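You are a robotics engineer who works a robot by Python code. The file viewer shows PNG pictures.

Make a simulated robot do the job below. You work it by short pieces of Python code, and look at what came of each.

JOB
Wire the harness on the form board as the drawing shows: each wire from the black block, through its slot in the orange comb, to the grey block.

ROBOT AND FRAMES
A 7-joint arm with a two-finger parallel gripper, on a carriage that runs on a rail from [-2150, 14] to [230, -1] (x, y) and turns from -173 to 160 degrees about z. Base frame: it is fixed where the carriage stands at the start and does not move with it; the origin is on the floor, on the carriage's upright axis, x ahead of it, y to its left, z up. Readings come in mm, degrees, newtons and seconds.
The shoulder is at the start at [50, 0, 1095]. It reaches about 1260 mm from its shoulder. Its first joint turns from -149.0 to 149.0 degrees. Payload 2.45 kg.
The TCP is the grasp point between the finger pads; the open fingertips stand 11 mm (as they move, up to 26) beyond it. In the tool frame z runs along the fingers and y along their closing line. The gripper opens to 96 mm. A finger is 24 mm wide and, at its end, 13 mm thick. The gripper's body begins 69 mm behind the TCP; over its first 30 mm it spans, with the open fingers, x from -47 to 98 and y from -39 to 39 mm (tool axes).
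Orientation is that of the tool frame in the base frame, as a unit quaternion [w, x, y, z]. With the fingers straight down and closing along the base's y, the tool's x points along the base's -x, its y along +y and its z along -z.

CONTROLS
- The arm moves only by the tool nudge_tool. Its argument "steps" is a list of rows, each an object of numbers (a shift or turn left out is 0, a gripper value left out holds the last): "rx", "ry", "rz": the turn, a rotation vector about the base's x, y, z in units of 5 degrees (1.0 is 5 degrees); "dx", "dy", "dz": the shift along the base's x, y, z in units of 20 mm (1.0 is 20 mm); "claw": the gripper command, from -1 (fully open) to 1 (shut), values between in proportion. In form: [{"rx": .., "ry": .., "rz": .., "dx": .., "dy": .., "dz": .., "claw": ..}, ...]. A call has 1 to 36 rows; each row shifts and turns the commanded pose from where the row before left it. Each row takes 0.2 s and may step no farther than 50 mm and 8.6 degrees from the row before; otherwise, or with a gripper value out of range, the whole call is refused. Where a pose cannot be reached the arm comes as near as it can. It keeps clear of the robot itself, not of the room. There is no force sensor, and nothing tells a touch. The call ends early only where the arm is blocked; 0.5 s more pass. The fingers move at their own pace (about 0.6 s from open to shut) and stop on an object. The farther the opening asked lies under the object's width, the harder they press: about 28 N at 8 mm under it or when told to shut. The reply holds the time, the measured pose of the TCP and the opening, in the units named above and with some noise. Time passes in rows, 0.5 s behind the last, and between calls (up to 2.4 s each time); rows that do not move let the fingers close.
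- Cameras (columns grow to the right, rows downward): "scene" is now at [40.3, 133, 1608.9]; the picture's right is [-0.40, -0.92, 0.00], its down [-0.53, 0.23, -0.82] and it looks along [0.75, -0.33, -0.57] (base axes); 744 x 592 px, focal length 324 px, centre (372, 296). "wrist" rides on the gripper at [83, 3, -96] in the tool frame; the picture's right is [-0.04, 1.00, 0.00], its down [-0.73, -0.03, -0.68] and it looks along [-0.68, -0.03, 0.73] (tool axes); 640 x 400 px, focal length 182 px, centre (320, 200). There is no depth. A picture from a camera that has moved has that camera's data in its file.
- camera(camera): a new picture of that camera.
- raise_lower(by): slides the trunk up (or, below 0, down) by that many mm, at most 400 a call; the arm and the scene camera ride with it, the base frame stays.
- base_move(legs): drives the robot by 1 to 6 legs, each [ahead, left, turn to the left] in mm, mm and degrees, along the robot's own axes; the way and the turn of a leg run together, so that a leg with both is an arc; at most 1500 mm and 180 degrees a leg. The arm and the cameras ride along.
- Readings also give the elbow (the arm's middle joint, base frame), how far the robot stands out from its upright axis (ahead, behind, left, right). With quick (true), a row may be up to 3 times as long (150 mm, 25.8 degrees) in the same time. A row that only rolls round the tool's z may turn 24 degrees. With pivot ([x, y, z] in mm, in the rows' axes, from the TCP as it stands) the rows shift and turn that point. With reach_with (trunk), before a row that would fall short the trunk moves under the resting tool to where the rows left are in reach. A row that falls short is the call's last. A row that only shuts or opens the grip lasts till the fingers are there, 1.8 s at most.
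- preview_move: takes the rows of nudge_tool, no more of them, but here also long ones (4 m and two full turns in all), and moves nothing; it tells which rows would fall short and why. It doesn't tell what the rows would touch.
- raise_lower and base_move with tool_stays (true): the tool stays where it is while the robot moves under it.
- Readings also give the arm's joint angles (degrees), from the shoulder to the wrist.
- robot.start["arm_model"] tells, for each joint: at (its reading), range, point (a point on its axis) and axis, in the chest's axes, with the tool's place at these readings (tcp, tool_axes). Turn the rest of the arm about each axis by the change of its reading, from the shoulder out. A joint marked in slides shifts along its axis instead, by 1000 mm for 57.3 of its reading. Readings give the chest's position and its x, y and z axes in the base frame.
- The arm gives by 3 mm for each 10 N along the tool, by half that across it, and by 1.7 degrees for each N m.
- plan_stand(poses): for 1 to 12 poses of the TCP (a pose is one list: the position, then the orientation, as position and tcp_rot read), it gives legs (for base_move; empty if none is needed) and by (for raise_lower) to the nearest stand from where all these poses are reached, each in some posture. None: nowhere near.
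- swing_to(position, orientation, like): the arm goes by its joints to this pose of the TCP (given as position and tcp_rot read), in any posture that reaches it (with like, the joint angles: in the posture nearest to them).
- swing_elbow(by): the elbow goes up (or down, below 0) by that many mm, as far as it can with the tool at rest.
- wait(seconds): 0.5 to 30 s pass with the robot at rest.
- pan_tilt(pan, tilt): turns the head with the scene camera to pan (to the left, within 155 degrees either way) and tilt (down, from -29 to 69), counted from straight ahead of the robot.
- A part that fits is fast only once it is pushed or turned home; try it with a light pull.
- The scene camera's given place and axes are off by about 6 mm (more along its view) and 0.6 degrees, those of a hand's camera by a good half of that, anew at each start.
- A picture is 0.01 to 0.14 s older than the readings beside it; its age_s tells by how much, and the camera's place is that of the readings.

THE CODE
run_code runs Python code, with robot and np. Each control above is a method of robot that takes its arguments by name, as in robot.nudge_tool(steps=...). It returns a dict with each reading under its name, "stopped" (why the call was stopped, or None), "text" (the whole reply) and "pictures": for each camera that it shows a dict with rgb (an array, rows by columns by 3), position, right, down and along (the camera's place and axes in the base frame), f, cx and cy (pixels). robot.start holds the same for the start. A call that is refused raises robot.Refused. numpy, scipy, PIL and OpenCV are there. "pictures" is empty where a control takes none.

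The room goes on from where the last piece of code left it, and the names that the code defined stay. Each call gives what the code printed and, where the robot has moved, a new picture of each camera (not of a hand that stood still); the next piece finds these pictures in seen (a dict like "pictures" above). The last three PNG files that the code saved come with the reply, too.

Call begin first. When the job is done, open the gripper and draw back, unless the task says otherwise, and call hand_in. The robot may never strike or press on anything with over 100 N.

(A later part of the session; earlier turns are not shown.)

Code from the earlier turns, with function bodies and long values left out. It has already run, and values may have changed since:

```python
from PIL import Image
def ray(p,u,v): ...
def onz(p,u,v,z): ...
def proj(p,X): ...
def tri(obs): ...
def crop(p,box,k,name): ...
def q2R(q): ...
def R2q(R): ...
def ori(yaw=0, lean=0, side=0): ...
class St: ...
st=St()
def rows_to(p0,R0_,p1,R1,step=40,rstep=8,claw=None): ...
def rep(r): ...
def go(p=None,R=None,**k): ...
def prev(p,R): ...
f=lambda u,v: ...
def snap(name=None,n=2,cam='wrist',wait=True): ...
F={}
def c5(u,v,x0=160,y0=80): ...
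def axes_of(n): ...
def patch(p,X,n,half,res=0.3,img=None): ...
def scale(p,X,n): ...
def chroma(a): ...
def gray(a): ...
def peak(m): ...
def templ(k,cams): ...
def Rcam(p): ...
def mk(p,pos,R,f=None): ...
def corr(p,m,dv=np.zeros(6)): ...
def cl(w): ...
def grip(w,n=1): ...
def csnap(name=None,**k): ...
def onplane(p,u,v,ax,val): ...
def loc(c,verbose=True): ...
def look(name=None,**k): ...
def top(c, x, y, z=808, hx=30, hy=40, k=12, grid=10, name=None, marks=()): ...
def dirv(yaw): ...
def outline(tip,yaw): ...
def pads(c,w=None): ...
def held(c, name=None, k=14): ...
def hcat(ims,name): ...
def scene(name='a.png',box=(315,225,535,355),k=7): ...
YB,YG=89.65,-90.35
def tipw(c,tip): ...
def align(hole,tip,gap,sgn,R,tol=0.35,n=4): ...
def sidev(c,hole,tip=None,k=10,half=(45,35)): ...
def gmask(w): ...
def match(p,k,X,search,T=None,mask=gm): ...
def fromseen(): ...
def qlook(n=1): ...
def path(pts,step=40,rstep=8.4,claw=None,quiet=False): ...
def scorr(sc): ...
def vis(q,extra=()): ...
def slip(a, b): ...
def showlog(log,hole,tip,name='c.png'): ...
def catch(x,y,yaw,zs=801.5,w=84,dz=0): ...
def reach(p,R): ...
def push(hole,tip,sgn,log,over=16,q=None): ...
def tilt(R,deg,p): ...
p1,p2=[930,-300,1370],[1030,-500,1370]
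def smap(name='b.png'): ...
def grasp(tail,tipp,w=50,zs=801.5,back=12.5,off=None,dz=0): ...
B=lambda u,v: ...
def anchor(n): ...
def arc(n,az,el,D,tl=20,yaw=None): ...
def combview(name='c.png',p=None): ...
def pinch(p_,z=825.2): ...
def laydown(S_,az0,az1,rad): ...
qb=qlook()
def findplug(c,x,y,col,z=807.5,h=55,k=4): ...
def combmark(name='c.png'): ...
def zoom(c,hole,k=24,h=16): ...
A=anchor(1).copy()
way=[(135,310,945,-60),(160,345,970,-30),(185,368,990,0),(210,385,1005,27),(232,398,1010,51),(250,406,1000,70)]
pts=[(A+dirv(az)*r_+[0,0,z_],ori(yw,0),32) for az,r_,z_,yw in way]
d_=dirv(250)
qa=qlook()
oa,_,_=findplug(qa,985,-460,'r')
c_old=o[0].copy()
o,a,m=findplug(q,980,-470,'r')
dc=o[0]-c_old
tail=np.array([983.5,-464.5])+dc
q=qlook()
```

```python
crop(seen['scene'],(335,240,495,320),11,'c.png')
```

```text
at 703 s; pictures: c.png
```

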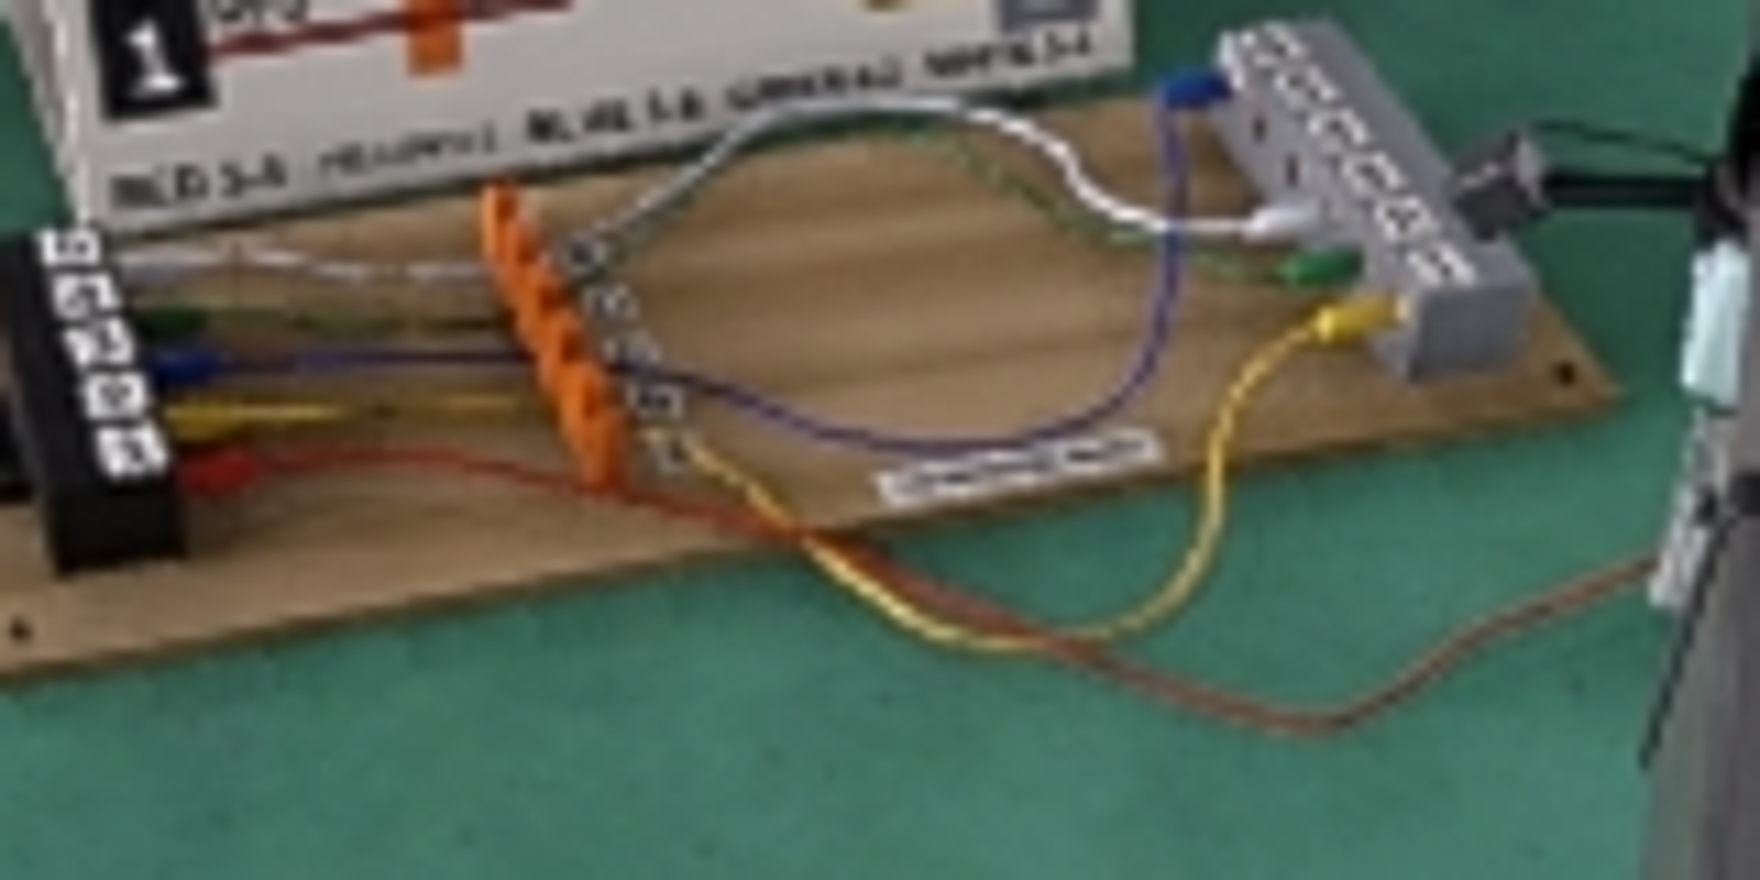

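```python
n=1; tailT=np.array([11.5,0,19.5])
pts=[(st.p+[2,4,30],None,25),(*arc(n,-110,15,464,5),30),(*arc(n,-108,30,470,10),30),(*arc(n,-103,42,474,14),30),(*arc(n,-96,42,477,14),30),(*arc(n,-90.4,42,479,14),30),('hold',2)]+[(*arc(n,-90.4,e,482,14),s) for e,s in((32,28),(24,22),(18,17),(12,17),(6,17))]
path(pts+[('hold',2)])
q=qlook(); vis(q)
```

```text
t 711.1 pos [1130.1, -519.4, 906.4] err [-1.53  0.08 -1.21] rerr [ 0.14 -0.34  0.35] grip 11.7 stop None
 loc: no features
 true tcp [1130.5  -517.07  907.41] true-cmd [-1.13  2.42 -0.2 ] [ 0.03 -0.2   0.21] read-cmd [-1.53  0.08 -1.21]
at 711 s; pictures: scene, wrist, a.png
```

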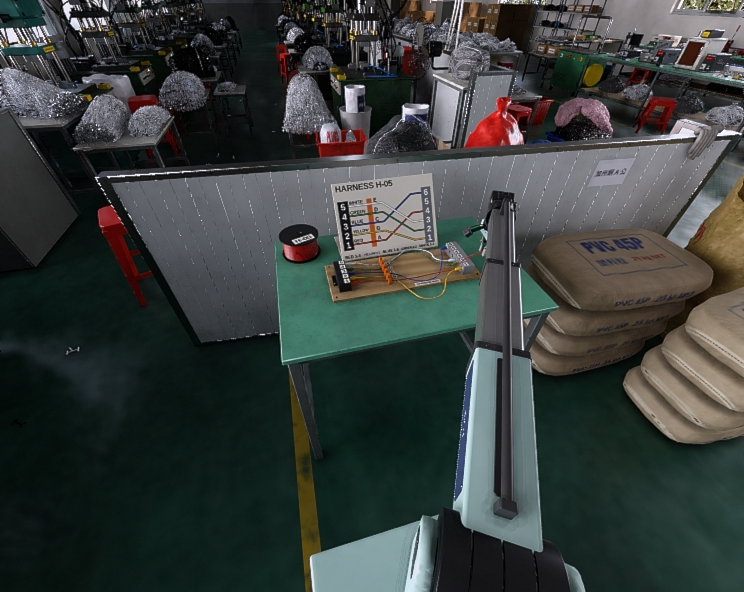

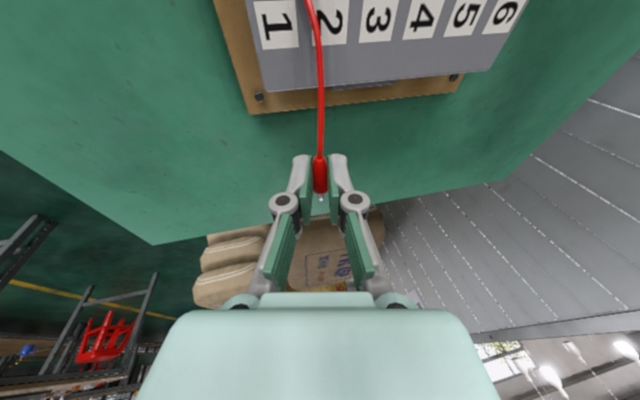

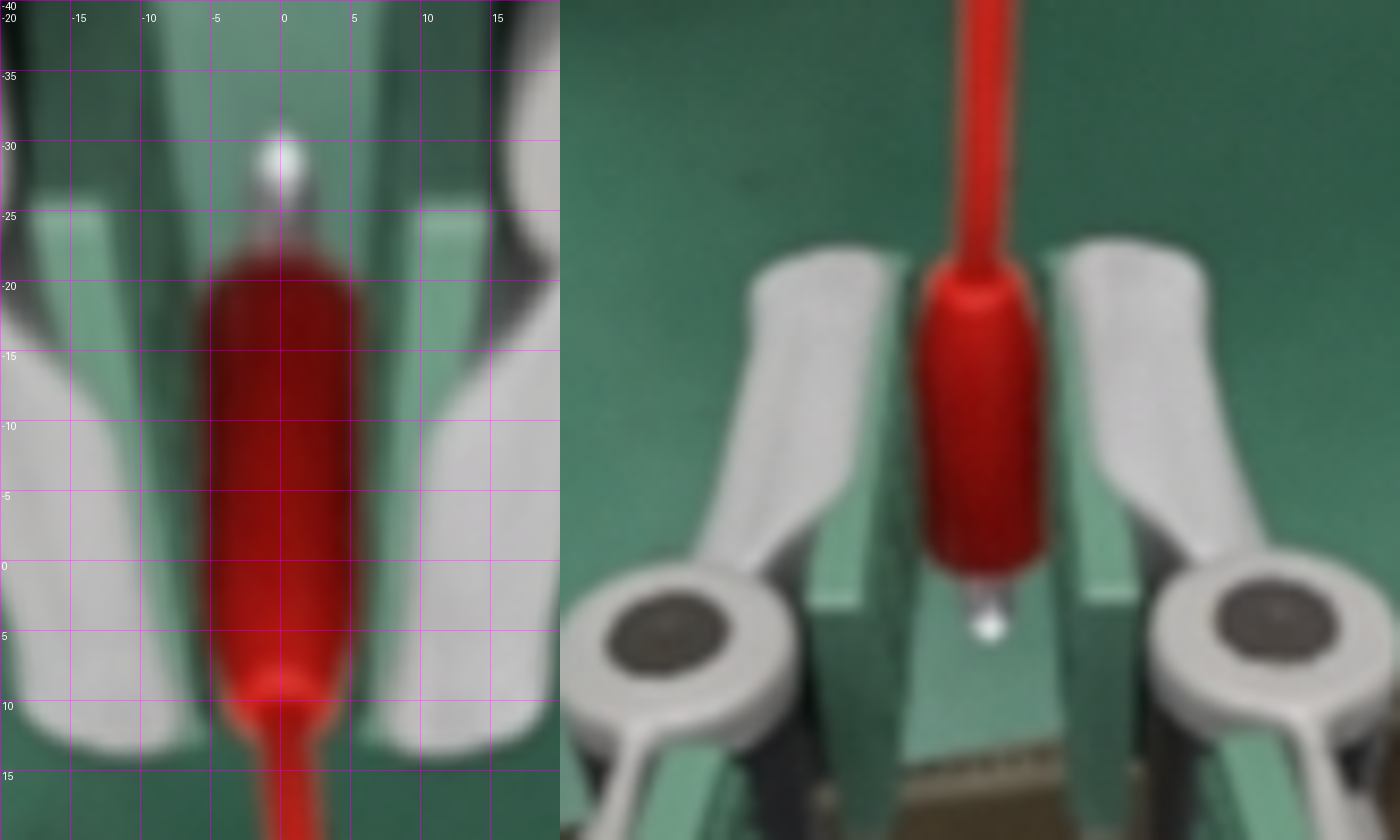

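```python
combmark()
```

```text
at 711 s; pictures: c.png
```

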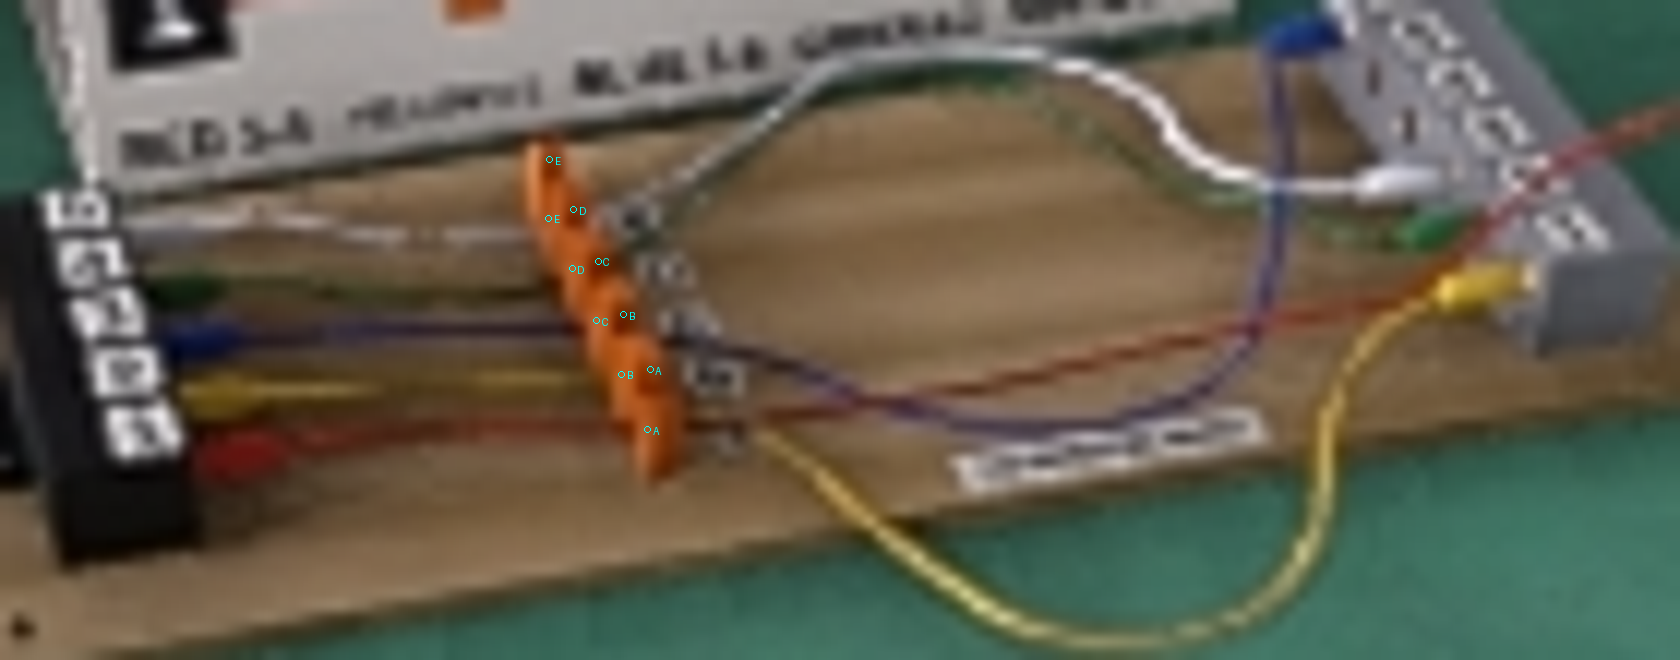

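```python
tip=np.array([-27.9,0.1,18.8]); H=F['gh4'][0]
R=ori(YG,-1,0); P=H-R.apply(tip)+[0,4.5,0]+np.array([0.3,-1.5,0.5])
pts=[(np.array([1138,-505,932]),None,20),(np.array([1190,-480,930]),tilt(ori(-86,0),10,[1190,-480,0]),22),(np.array([1207,-435,912]),tilt(ori(-88,0),4,[1207,-435,0]),20),(P+[0,0,36],R,16)]
for p_,R_,_ in pts: print(p_.round(1),reach(p_,R_ or st.R))
print(P,reach(P+[0,-20,0],R))
path(pts+[('hold',2)])
q=qlook(); print(H-tipw(q,tip)); crop(q,(180,30,460,250),5,'c.png')
```

```text
[1138 -505  932] (np.float64(948.6), np.float64(78.8))
[1190 -480  930] (np.float64(996.8), np.float64(82.8))
[1207 -435  912] (np.float64(1014.0), np.float64(87.9))
[1206.8 -401.9  893.2] (np.float64(1016.4), np.float64(91.2))
[1206.81 -401.93  857.23] (np.float64(1024.7), np.float64(89.2))
t 713.8 pos [1206.8, -400.1, 891.0] err [-0.01  1.83 -2.23] rerr [-0.03  0.    0.35] grip 11.7 stop None
 loc 3 ['gl1', 'gl6', 'H2'] d [-0.66 -0.09  0.1  -0.13 -0.06 -0.03] maxres 0.08
 true tcp [1206.5  -400.44  892.11] true-cmd [-0.32  1.49 -1.12] [-0.23 -0.    0.06] read-cmd [-0.01  1.83 -2.23]
[ -0.02  -4.41 -35.49]
at 714 s; pictures: scene, wrist, c.png
```

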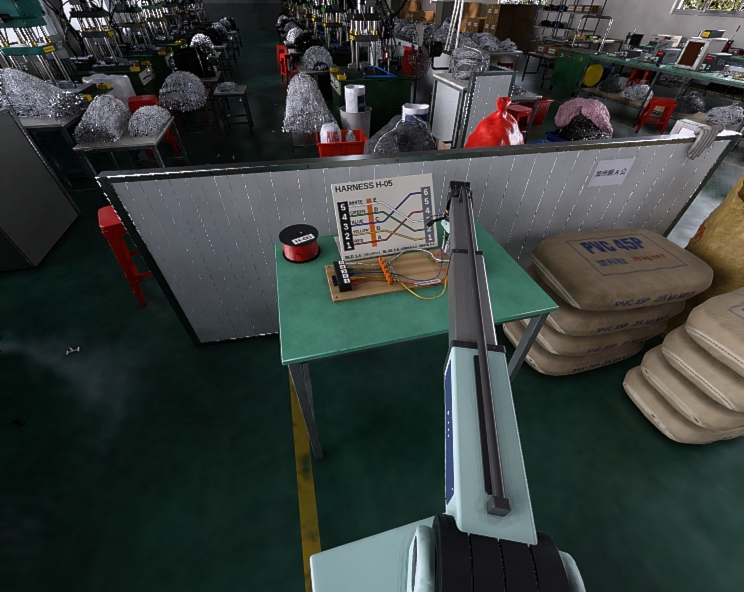

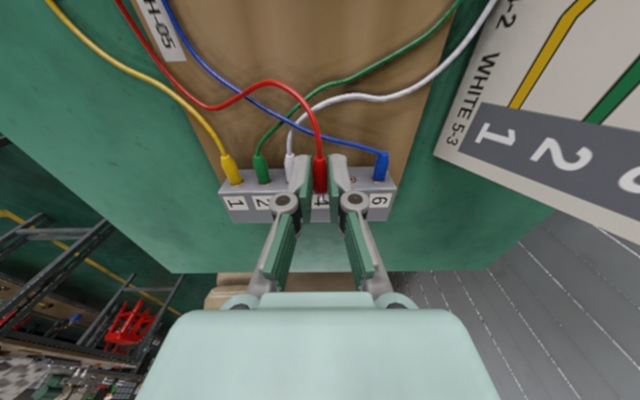

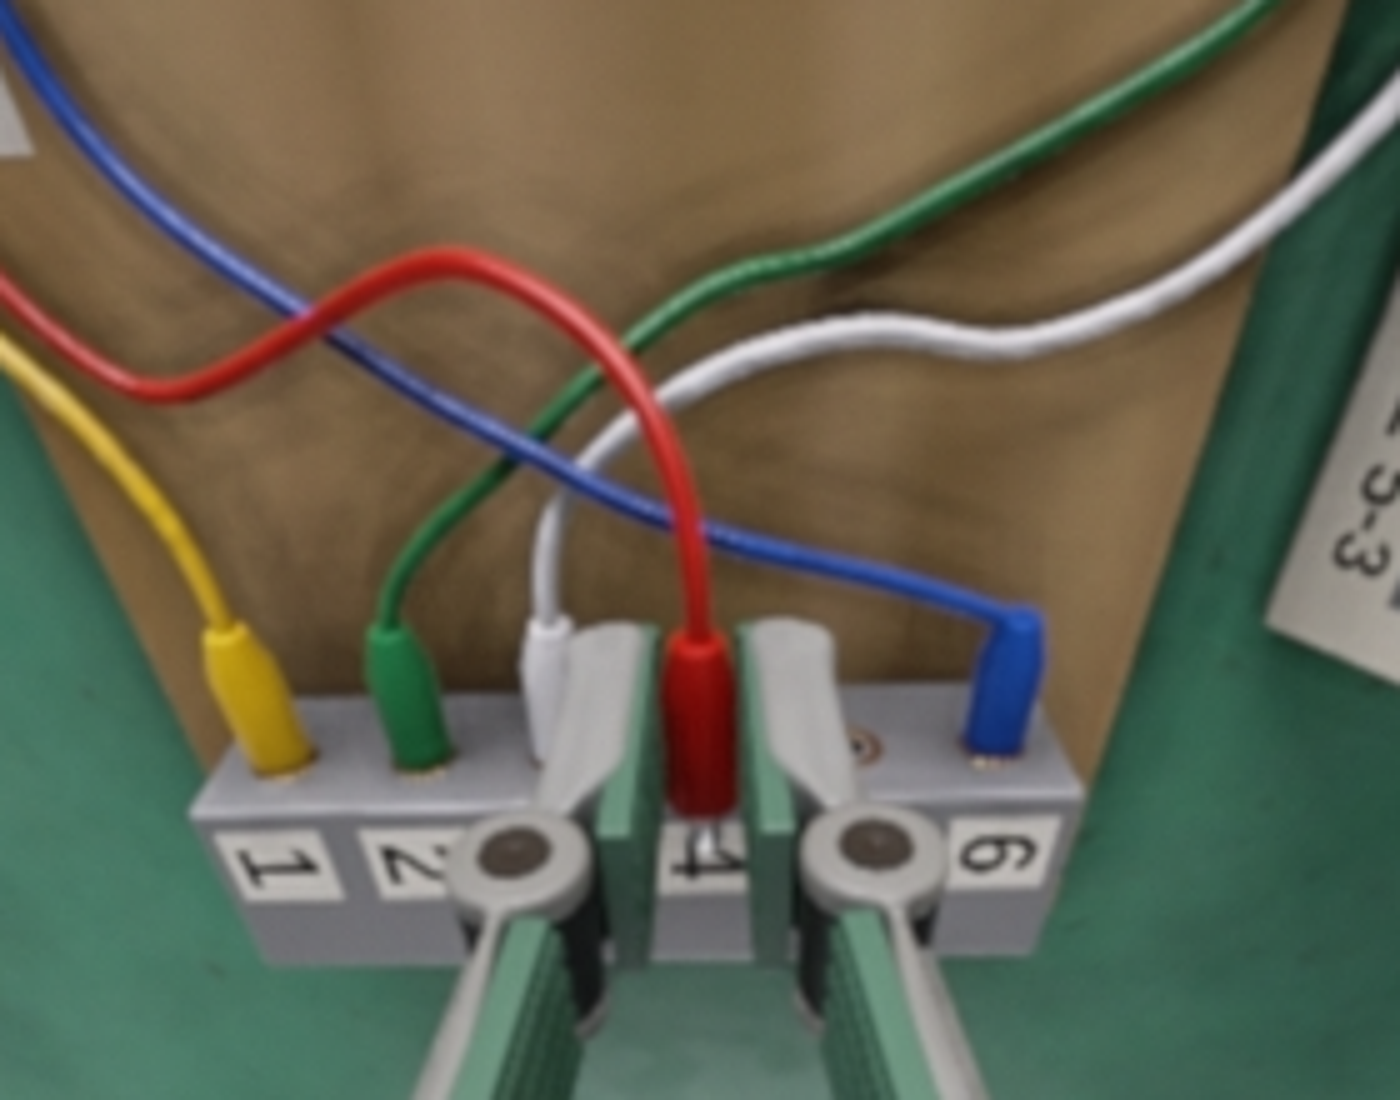

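```python
P2=st.p+(H+[0,5,0]-tipw(q,tip))
path([(P2+[0,0,14],None,10),(P2,None,4),('hold',2)])
q=qlook(); print(H-tipw(q,tip)); q0=q
hcat([held(q),zoom(q,'gh4')],'a.png')
```

```text
t 715.7 pos [1205.7, -400.9, 856.2] err [-1.1   0.45 -1.54] rerr [-0.11 -0.08  0.35] grip 11.7 stop None
 loc 5 ['gl1', 'gl2', 'gl4', 'gl6', 'H2'] d [-1.01 -0.46  0.2  -0.15 -0.   -0.04] maxres 0.11
 true tcp [1205.41 -399.94  856.42] true-cmd [-1.39  1.41 -1.32] [-0.31  0.01  0.12] read-cmd [-1.1   0.45 -1.54]
[ 1.05 -4.89  0.16]
at 716 s; pictures: scene, wrist, a.png
```

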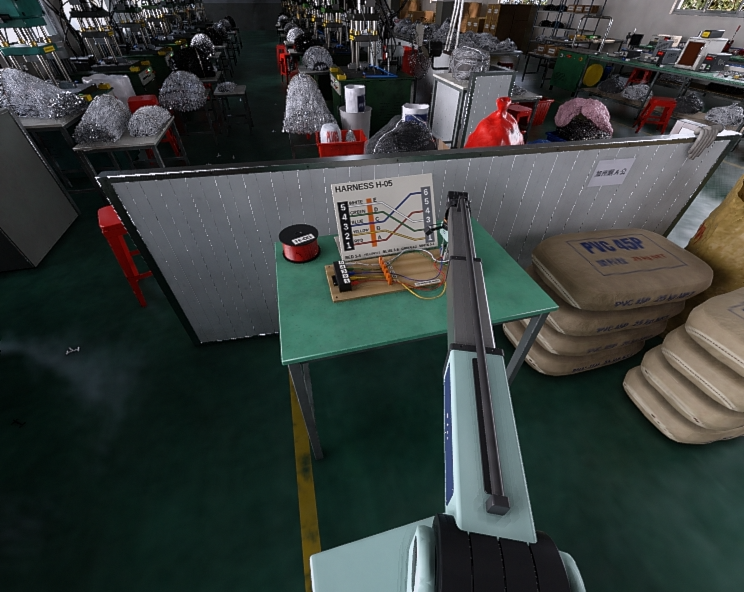

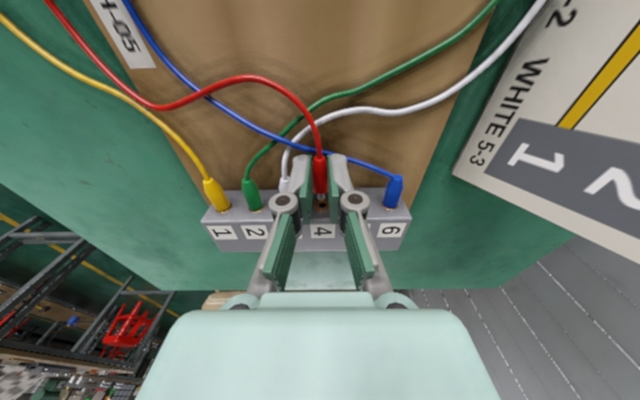

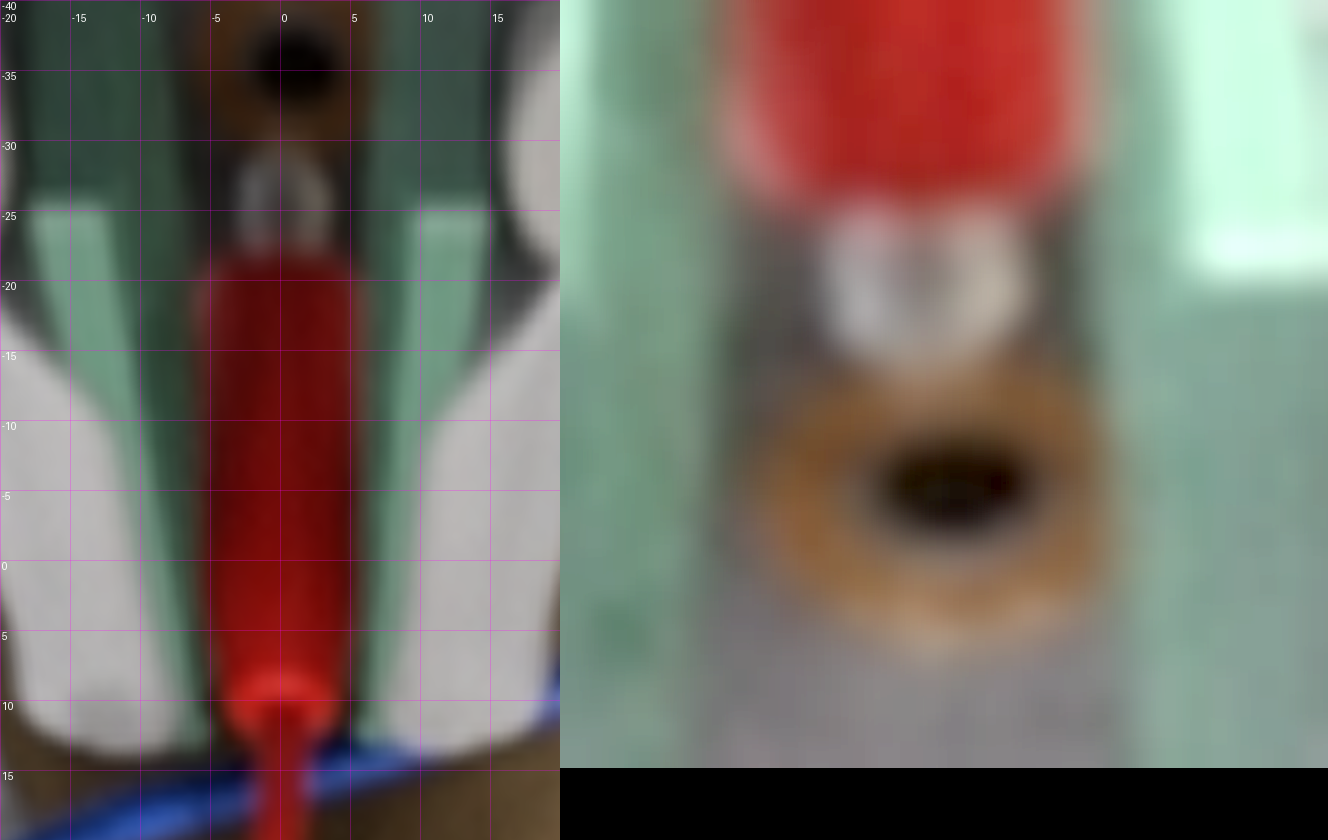

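```python
log=[q]
e=H-tipw(q,tip); e[1]=0
path([(st.p+e+[0,-2,0],None,2),(st.p+e+[0,-9.5,0],None,3),('hold',1)],quiet=True)
q=qlook(); log.append(q); print('H-tip',H-tipw(q,tip))
hcat([zoom(c_,'gh4') for c_ in log],'a.png')
```

```text
loc 4 ['gl1', 'gl2', 'gl4', 'gl6'] d [ 0.78 -0.25  0.65 -0.04  0.01  0.03] maxres 0.23
 true tcp [1206.38 -408.36  855.93] true-cmd [-1.47  2.49 -1.98] [0.09 0.15 0.07] read-cmd [-0.15  2.25 -2.7 ]
H-tip [0.14 3.4  0.85]
at 717 s; pictures: scene, wrist, a.png
```

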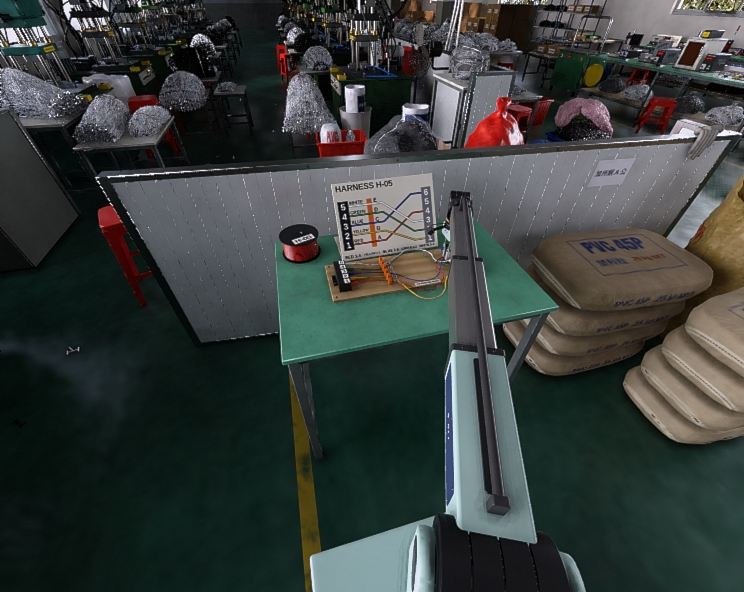

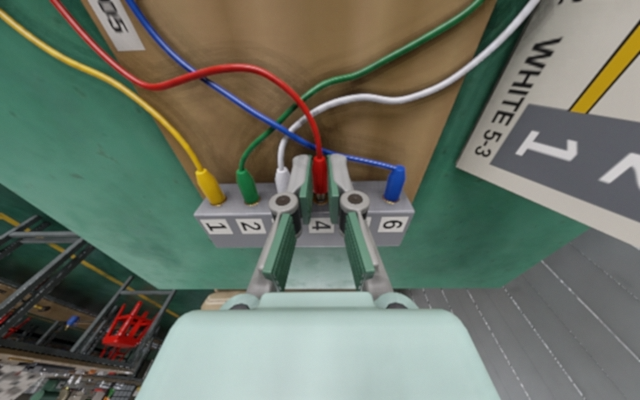

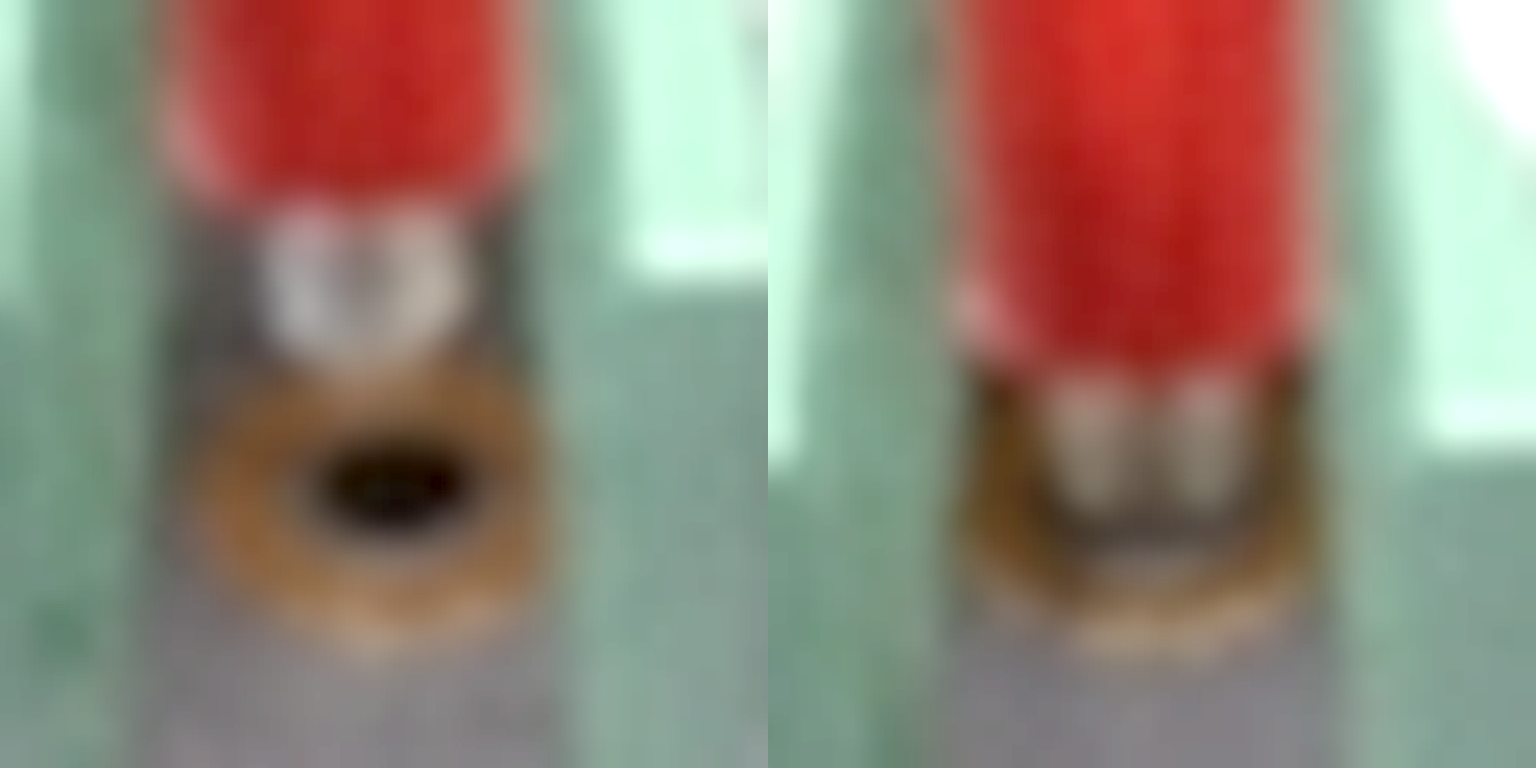

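```python
last=0
for dy in (7,3.5,2.5,2):
    path([(st.p+[0,-dy,0],None,3),('hold',1)],quiet=True)
    q=qlook(); log.append(q); dd=H-tipw(q,tip); print('H-tip',dd,'slip',slip(q0,q))
    if dd[1]-last<0.5 or (q['pt']-q['cmd'])[1]>8.5: break
    last=dd[1]
hcat([zoom(c_,'gh4',k=18) for c_ in log[-3:]],'a.png')
```

```text
loc 3 ['gl1', 'gl2', 'gl6'] d [-0.63  0.4   0.34 -0.    0.06 -0.12] maxres 0.10
 true tcp [1206.41 -411.84  855.95] true-cmd [-1.44  6.01 -1.95] [0.36 0.29 0.04] read-cmd [-2.25  5.35 -3.  ]
H-tip [0.18 6.78 0.95] slip (np.float64(0.2125), 0.9470325708389282)
 loc 3 ['gl1', 'gl2', 'gl6'] d [-0.08  0.22  0.14  0.    0.02 -0.1 ] maxres 0.13
 true tcp [1206.47 -413.13  856.05] true-cmd [-1.38  8.22 -1.85] [0.58 0.37 0.01] read-cmd [-1.35  7.25 -2.  ]
H-tip [0.17 8.   0.96] slip (np.float64(0.2125), 0.9433115124702454)
 loc 3 ['gl1', 'gl2', 'gl6'] d [-0.68  0.07  0.53 -0.02  0.06 -0.14] maxres 0.14
 true tcp [1206.48 -416.89  855.92] true-cmd [-1.37  6.96 -1.98] [ 0.52  0.38 -0.06] read-cmd [-1.85  5.65 -2.5 ]
H-tip [ 0.19 11.78  1.06] slip (np.float64(0.10625), 0.9438340067863464)
 loc 3 ['gl1', 'gl2', 'gl6'] d [-0.79 -0.02  0.58 -0.02  0.04 -0.08] maxres 0.06
 true tcp [1206.48 -417.42  855.93] true-cmd [-1.37  8.42 -1.98] [0.55 0.38 0.03] read-cmd [-1.85  7.25 -2.5 ]
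H-tip [ 0.15 12.3   1.07] slip (np.float64(0.10625), 0.9437366724014282)
at 720 s; pictures: scene, wrist, a.png
```

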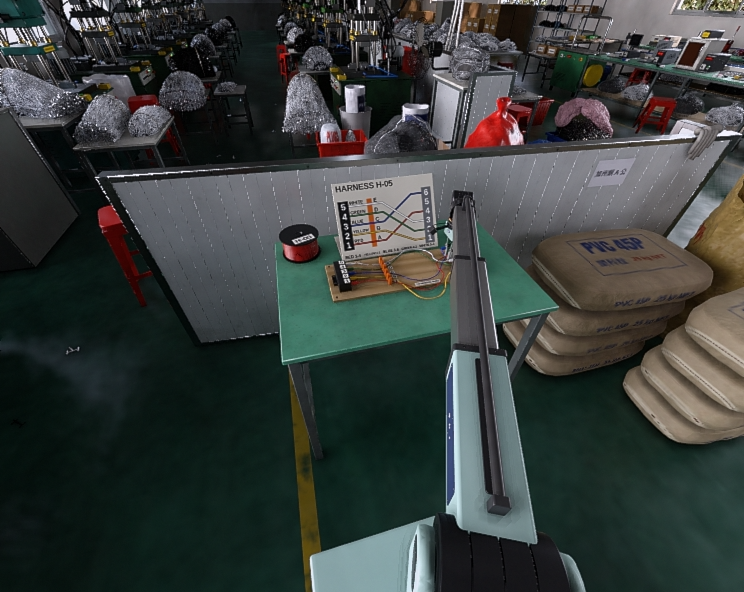

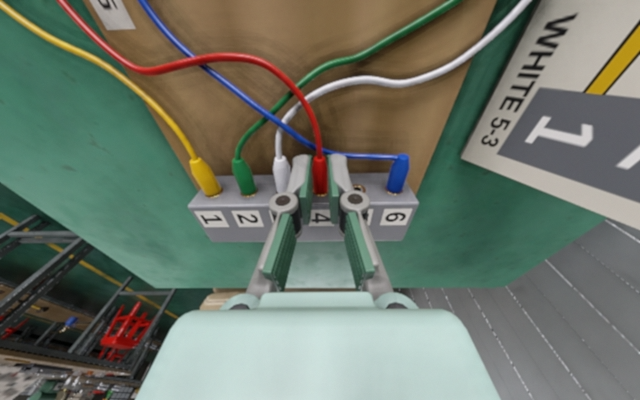

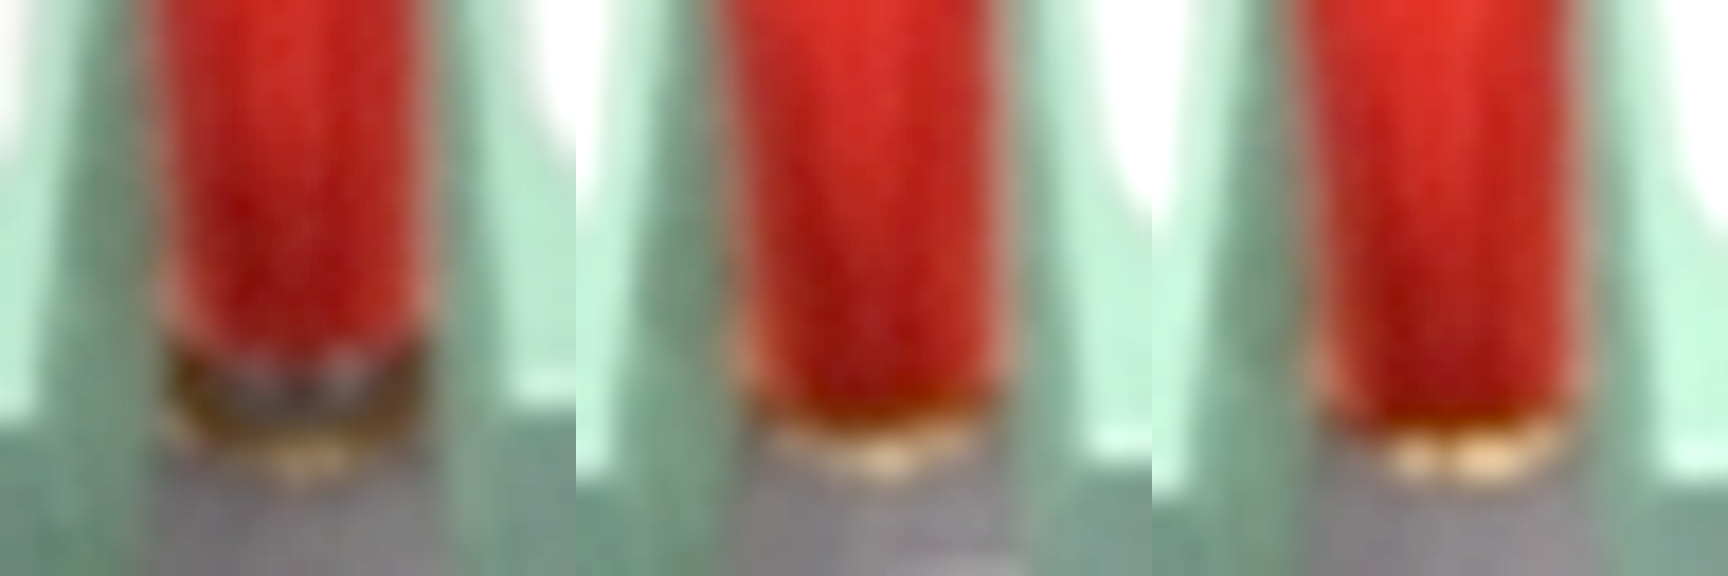

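```python
d1=dd[1]
ph=np.array([st.p[0],q['pt'][1]-1.0,st.p[2]])
path([(ph,None,4),(ph+[0,3.2,0],None,4),('hold',1)],quiet=True)
q=qlook(); dd=H-tipw(q,tip); print('under pull H-tip',dd,'slip',slip(q0,q))
assert dd[1]>d1-1.2
path([(ph,None,4),('w',17.5),(ph+[0,0,30],None,12),(ph+[-5,10,62],None,30),('set',60),('hold',3)])
qy=qlook(); crop(qy,(180,0,460,200),5,'c.png')
```

```text
loc 3 ['gl1', 'gl2', 'gl6'] d [-0.23  0.65  0.42  0.    0.06 -0.1 ] maxres 0.15
 true tcp [1206.3  -417.13  855.7 ] true-cmd [-1.55 -1.9  -2.2 ] [-0.19  0.15 -0.06] read-cmd [-1.85 -3.18 -2.7 ]
under pull H-tip [ 0.29 12.26  0.94] slip (np.float64(0.10625), 0.94001305103302)
t 723.8 pos [1199.7, -408.2, 919.2] err [-3.15  0.22 -0.7 ] rerr [-0.27  0.08  0.11] grip 59.7 stop None
 loc 4 ['gl3', 'gl4', 'gl5', 'H2'] d [ 0.57 -0.13 -0.13 -0.04 -0.09  0.  ] maxres 0.09
 true tcp [1201.08 -407.4   919.85] true-cmd [-1.77  1.03 -0.05] [-0.41 -0.05  0.05] read-cmd [-3.15  0.22 -0.7 ]
at 724 s; pictures: scene, wrist, c.png
```

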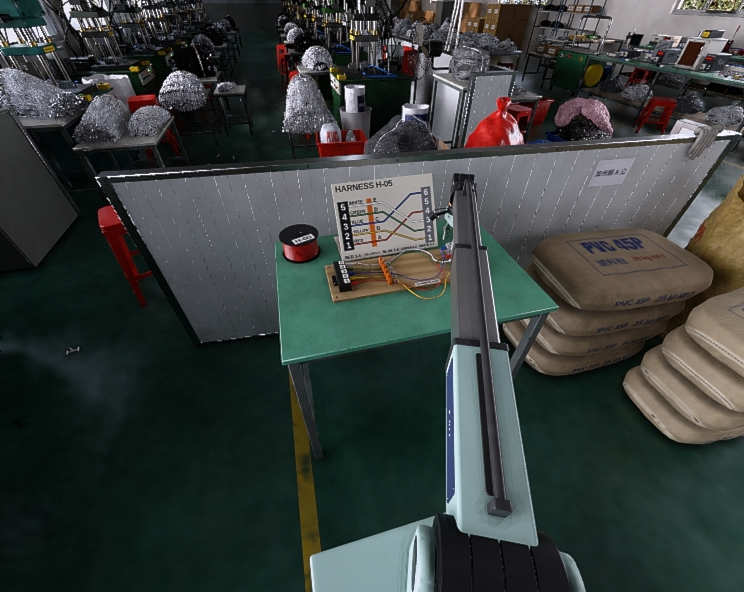

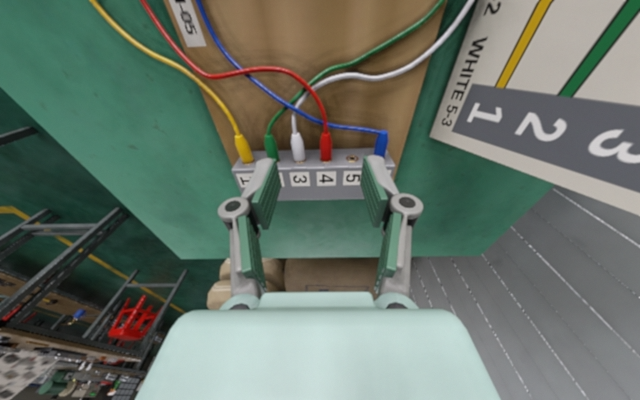

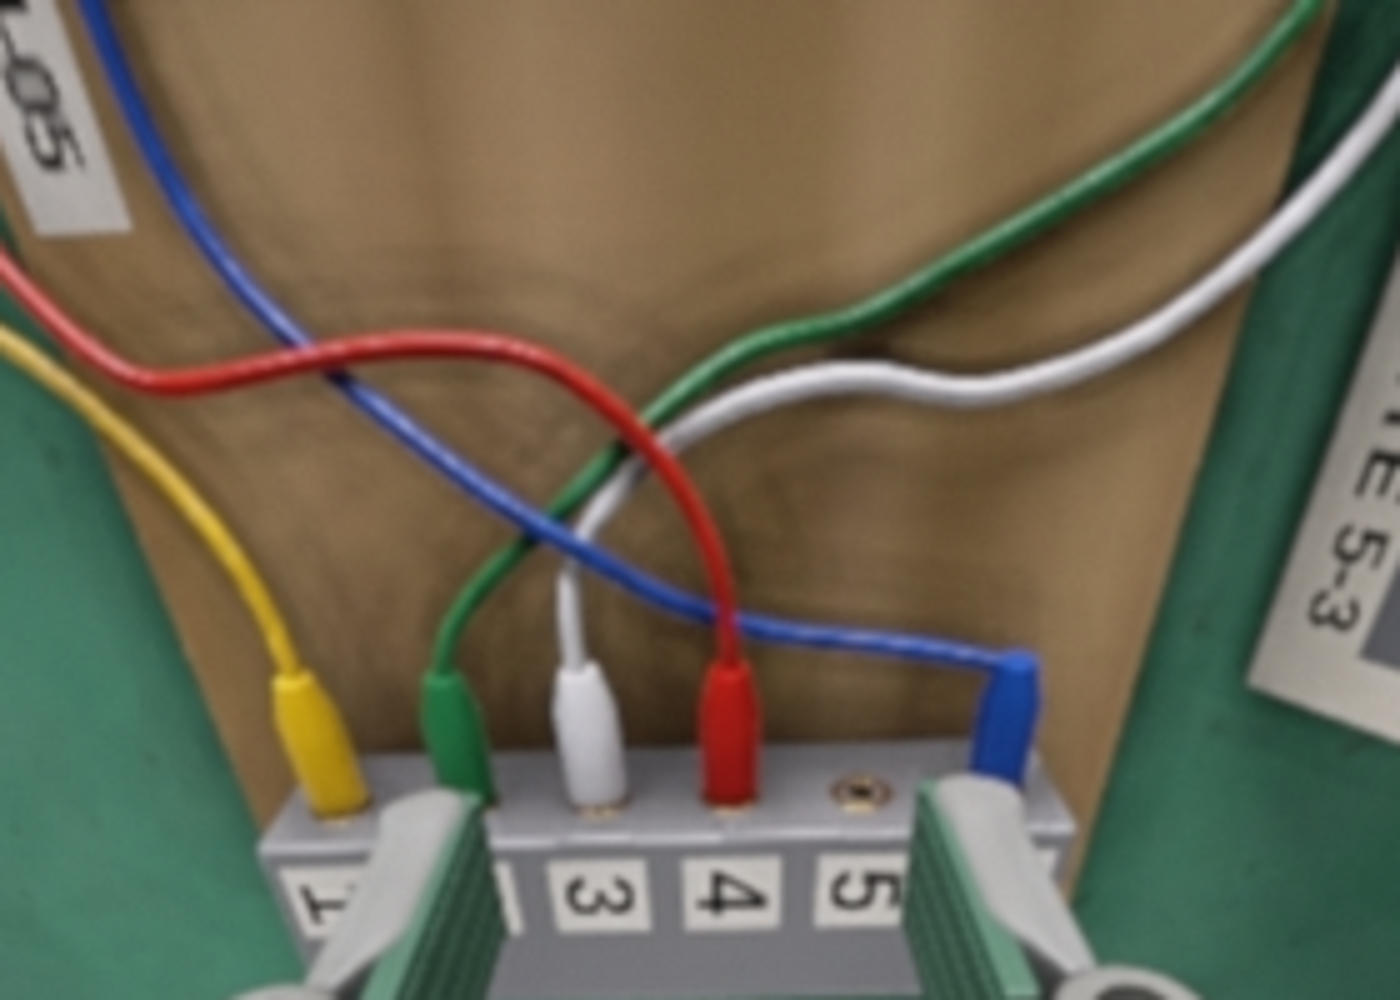

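```python
R=ori(YG,-20); camT=np.array([83,3,-96.])
p_=np.array([1190,-430,1017])-R.apply(camT); print(p_,reach(p_,R))
assert reach(p_,R)[0]<1048
path([('set',84),(p_+[0,0,15],R,30),(p_,None,15),('hold',2)])
qg=qlook(); top(qg,1190,-420,837.5,hx=95,hy=35,k=9,name='a.png')
Image.open('a.png').rotate(-90,expand=True).save('a.png')
R=ori(YG,0); p2=np.array([1192,-3.5,992])-R.apply(camT); print(p2,reach(p2,R))
path([(p_+[0,0,50],None,30),([1190,-300,950],R,45),(p2+[0,0,45],None,45),('set',50),(p2,None,20),('hold',2)])
qb=qlook(); top(qb,1195,-15,836.8,hx=95,hy=35,k=9,name='b.png')
Image.open('b.png').rotate(-90,expand=True).save('b.png')
Image.fromarray(qb['rgb']).resize((1600,1000),Image.BICUBIC).save('c.png')
```

```text
[1186.72 -475.14  898.4 ] (np.float64(1063.9), np.float64(100.4))
Traceback (most recent call last):
  File "code163", line 3, in <module>
    assert reach(p_,R)[0]<1048
           ^^^^^^^^^^^^^^^^^^^
AssertionError
at 724 s; pictures: none, as the robot has not moved
```

```python
R=ori(YG,-20,-12)
p_=np.array([1165,-430,1017])-R.apply(camT); print(p_,reach(p_,R))
assert reach(p_+[0,0,50],R)[0]<1048 and p_[2]>895
path([('set',70),(p_+[0,0,22],R,30),(p_+[0,0,4],None,15),('hold',2)])
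qg=qlook(); top(qg,1190,-420,837.5,hx=95,hy=35,k=9,name='a.png')
Image.open('a.png').rotate(-90,expand=True).save('a.png')
R=ori(YG,0); p2=np.array([1192,-3.5,992])-R.apply(camT); print(p2,reach(p2,R))
path([(p_+[0,0,50],None,30),([1190,-300,950],R,45),(p2+[0,0,45],None,45),('set',50),(p2,None,20),('hold',2)])
qb=qlook(); top(qb,1195,-15,836.8,hx=95,hy=35,k=9,name='b.png')
Image.open('b.png').rotate(-90,expand=True).save('b.png')
Image.fromarray(qb['rgb']).resize((1600,1000),Image.BICUBIC).save('c.png')
```

```text
[1181.75 -475.77  899.79] (np.float64(1020.7), np.float64(90.3))
t 725.3 pos [1180.9, -475.2, 902.5] err [-0.85  0.57 -1.29] rerr [-0.01 -0.02  0.24] grip 69.7 stop None
 loc 5 ['gl2', 'gl3', 'gl4', 'gl5', 'gl6'] d [-0.69  0.28 -0.04  0.02 -0.01 -0.03] maxres 0.12
 true tcp [1181.08 -473.89  902.29] true-cmd [-0.66  1.87 -1.5 ] [-0.04  0.   -0.02] read-cmd [-0.85  0.57 -1.29]
top: x=1285-v/9, y=-385-u/9
[1188.49  -86.48  896.  ] (np.float64(918.1), np.float64(91.1))
t 728.6 pos [1190.1, -85.4, 894.2] err [ 1.61  1.08 -1.8 ] rerr [-0.16  0.32  0.19] grip 49.7 stop None
 loc: no features
 true tcp [1189.27  -84.98  893.39] true-cmd [ 0.77  1.5  -2.61] [-0.3   0.29  0.  ] read-cmd [ 1.61  1.08 -1.8 ]
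top: x=1290-v/9, y=20-u/9
at 729 s; pictures: scene, wrist, a.png, b.png, c.png
```

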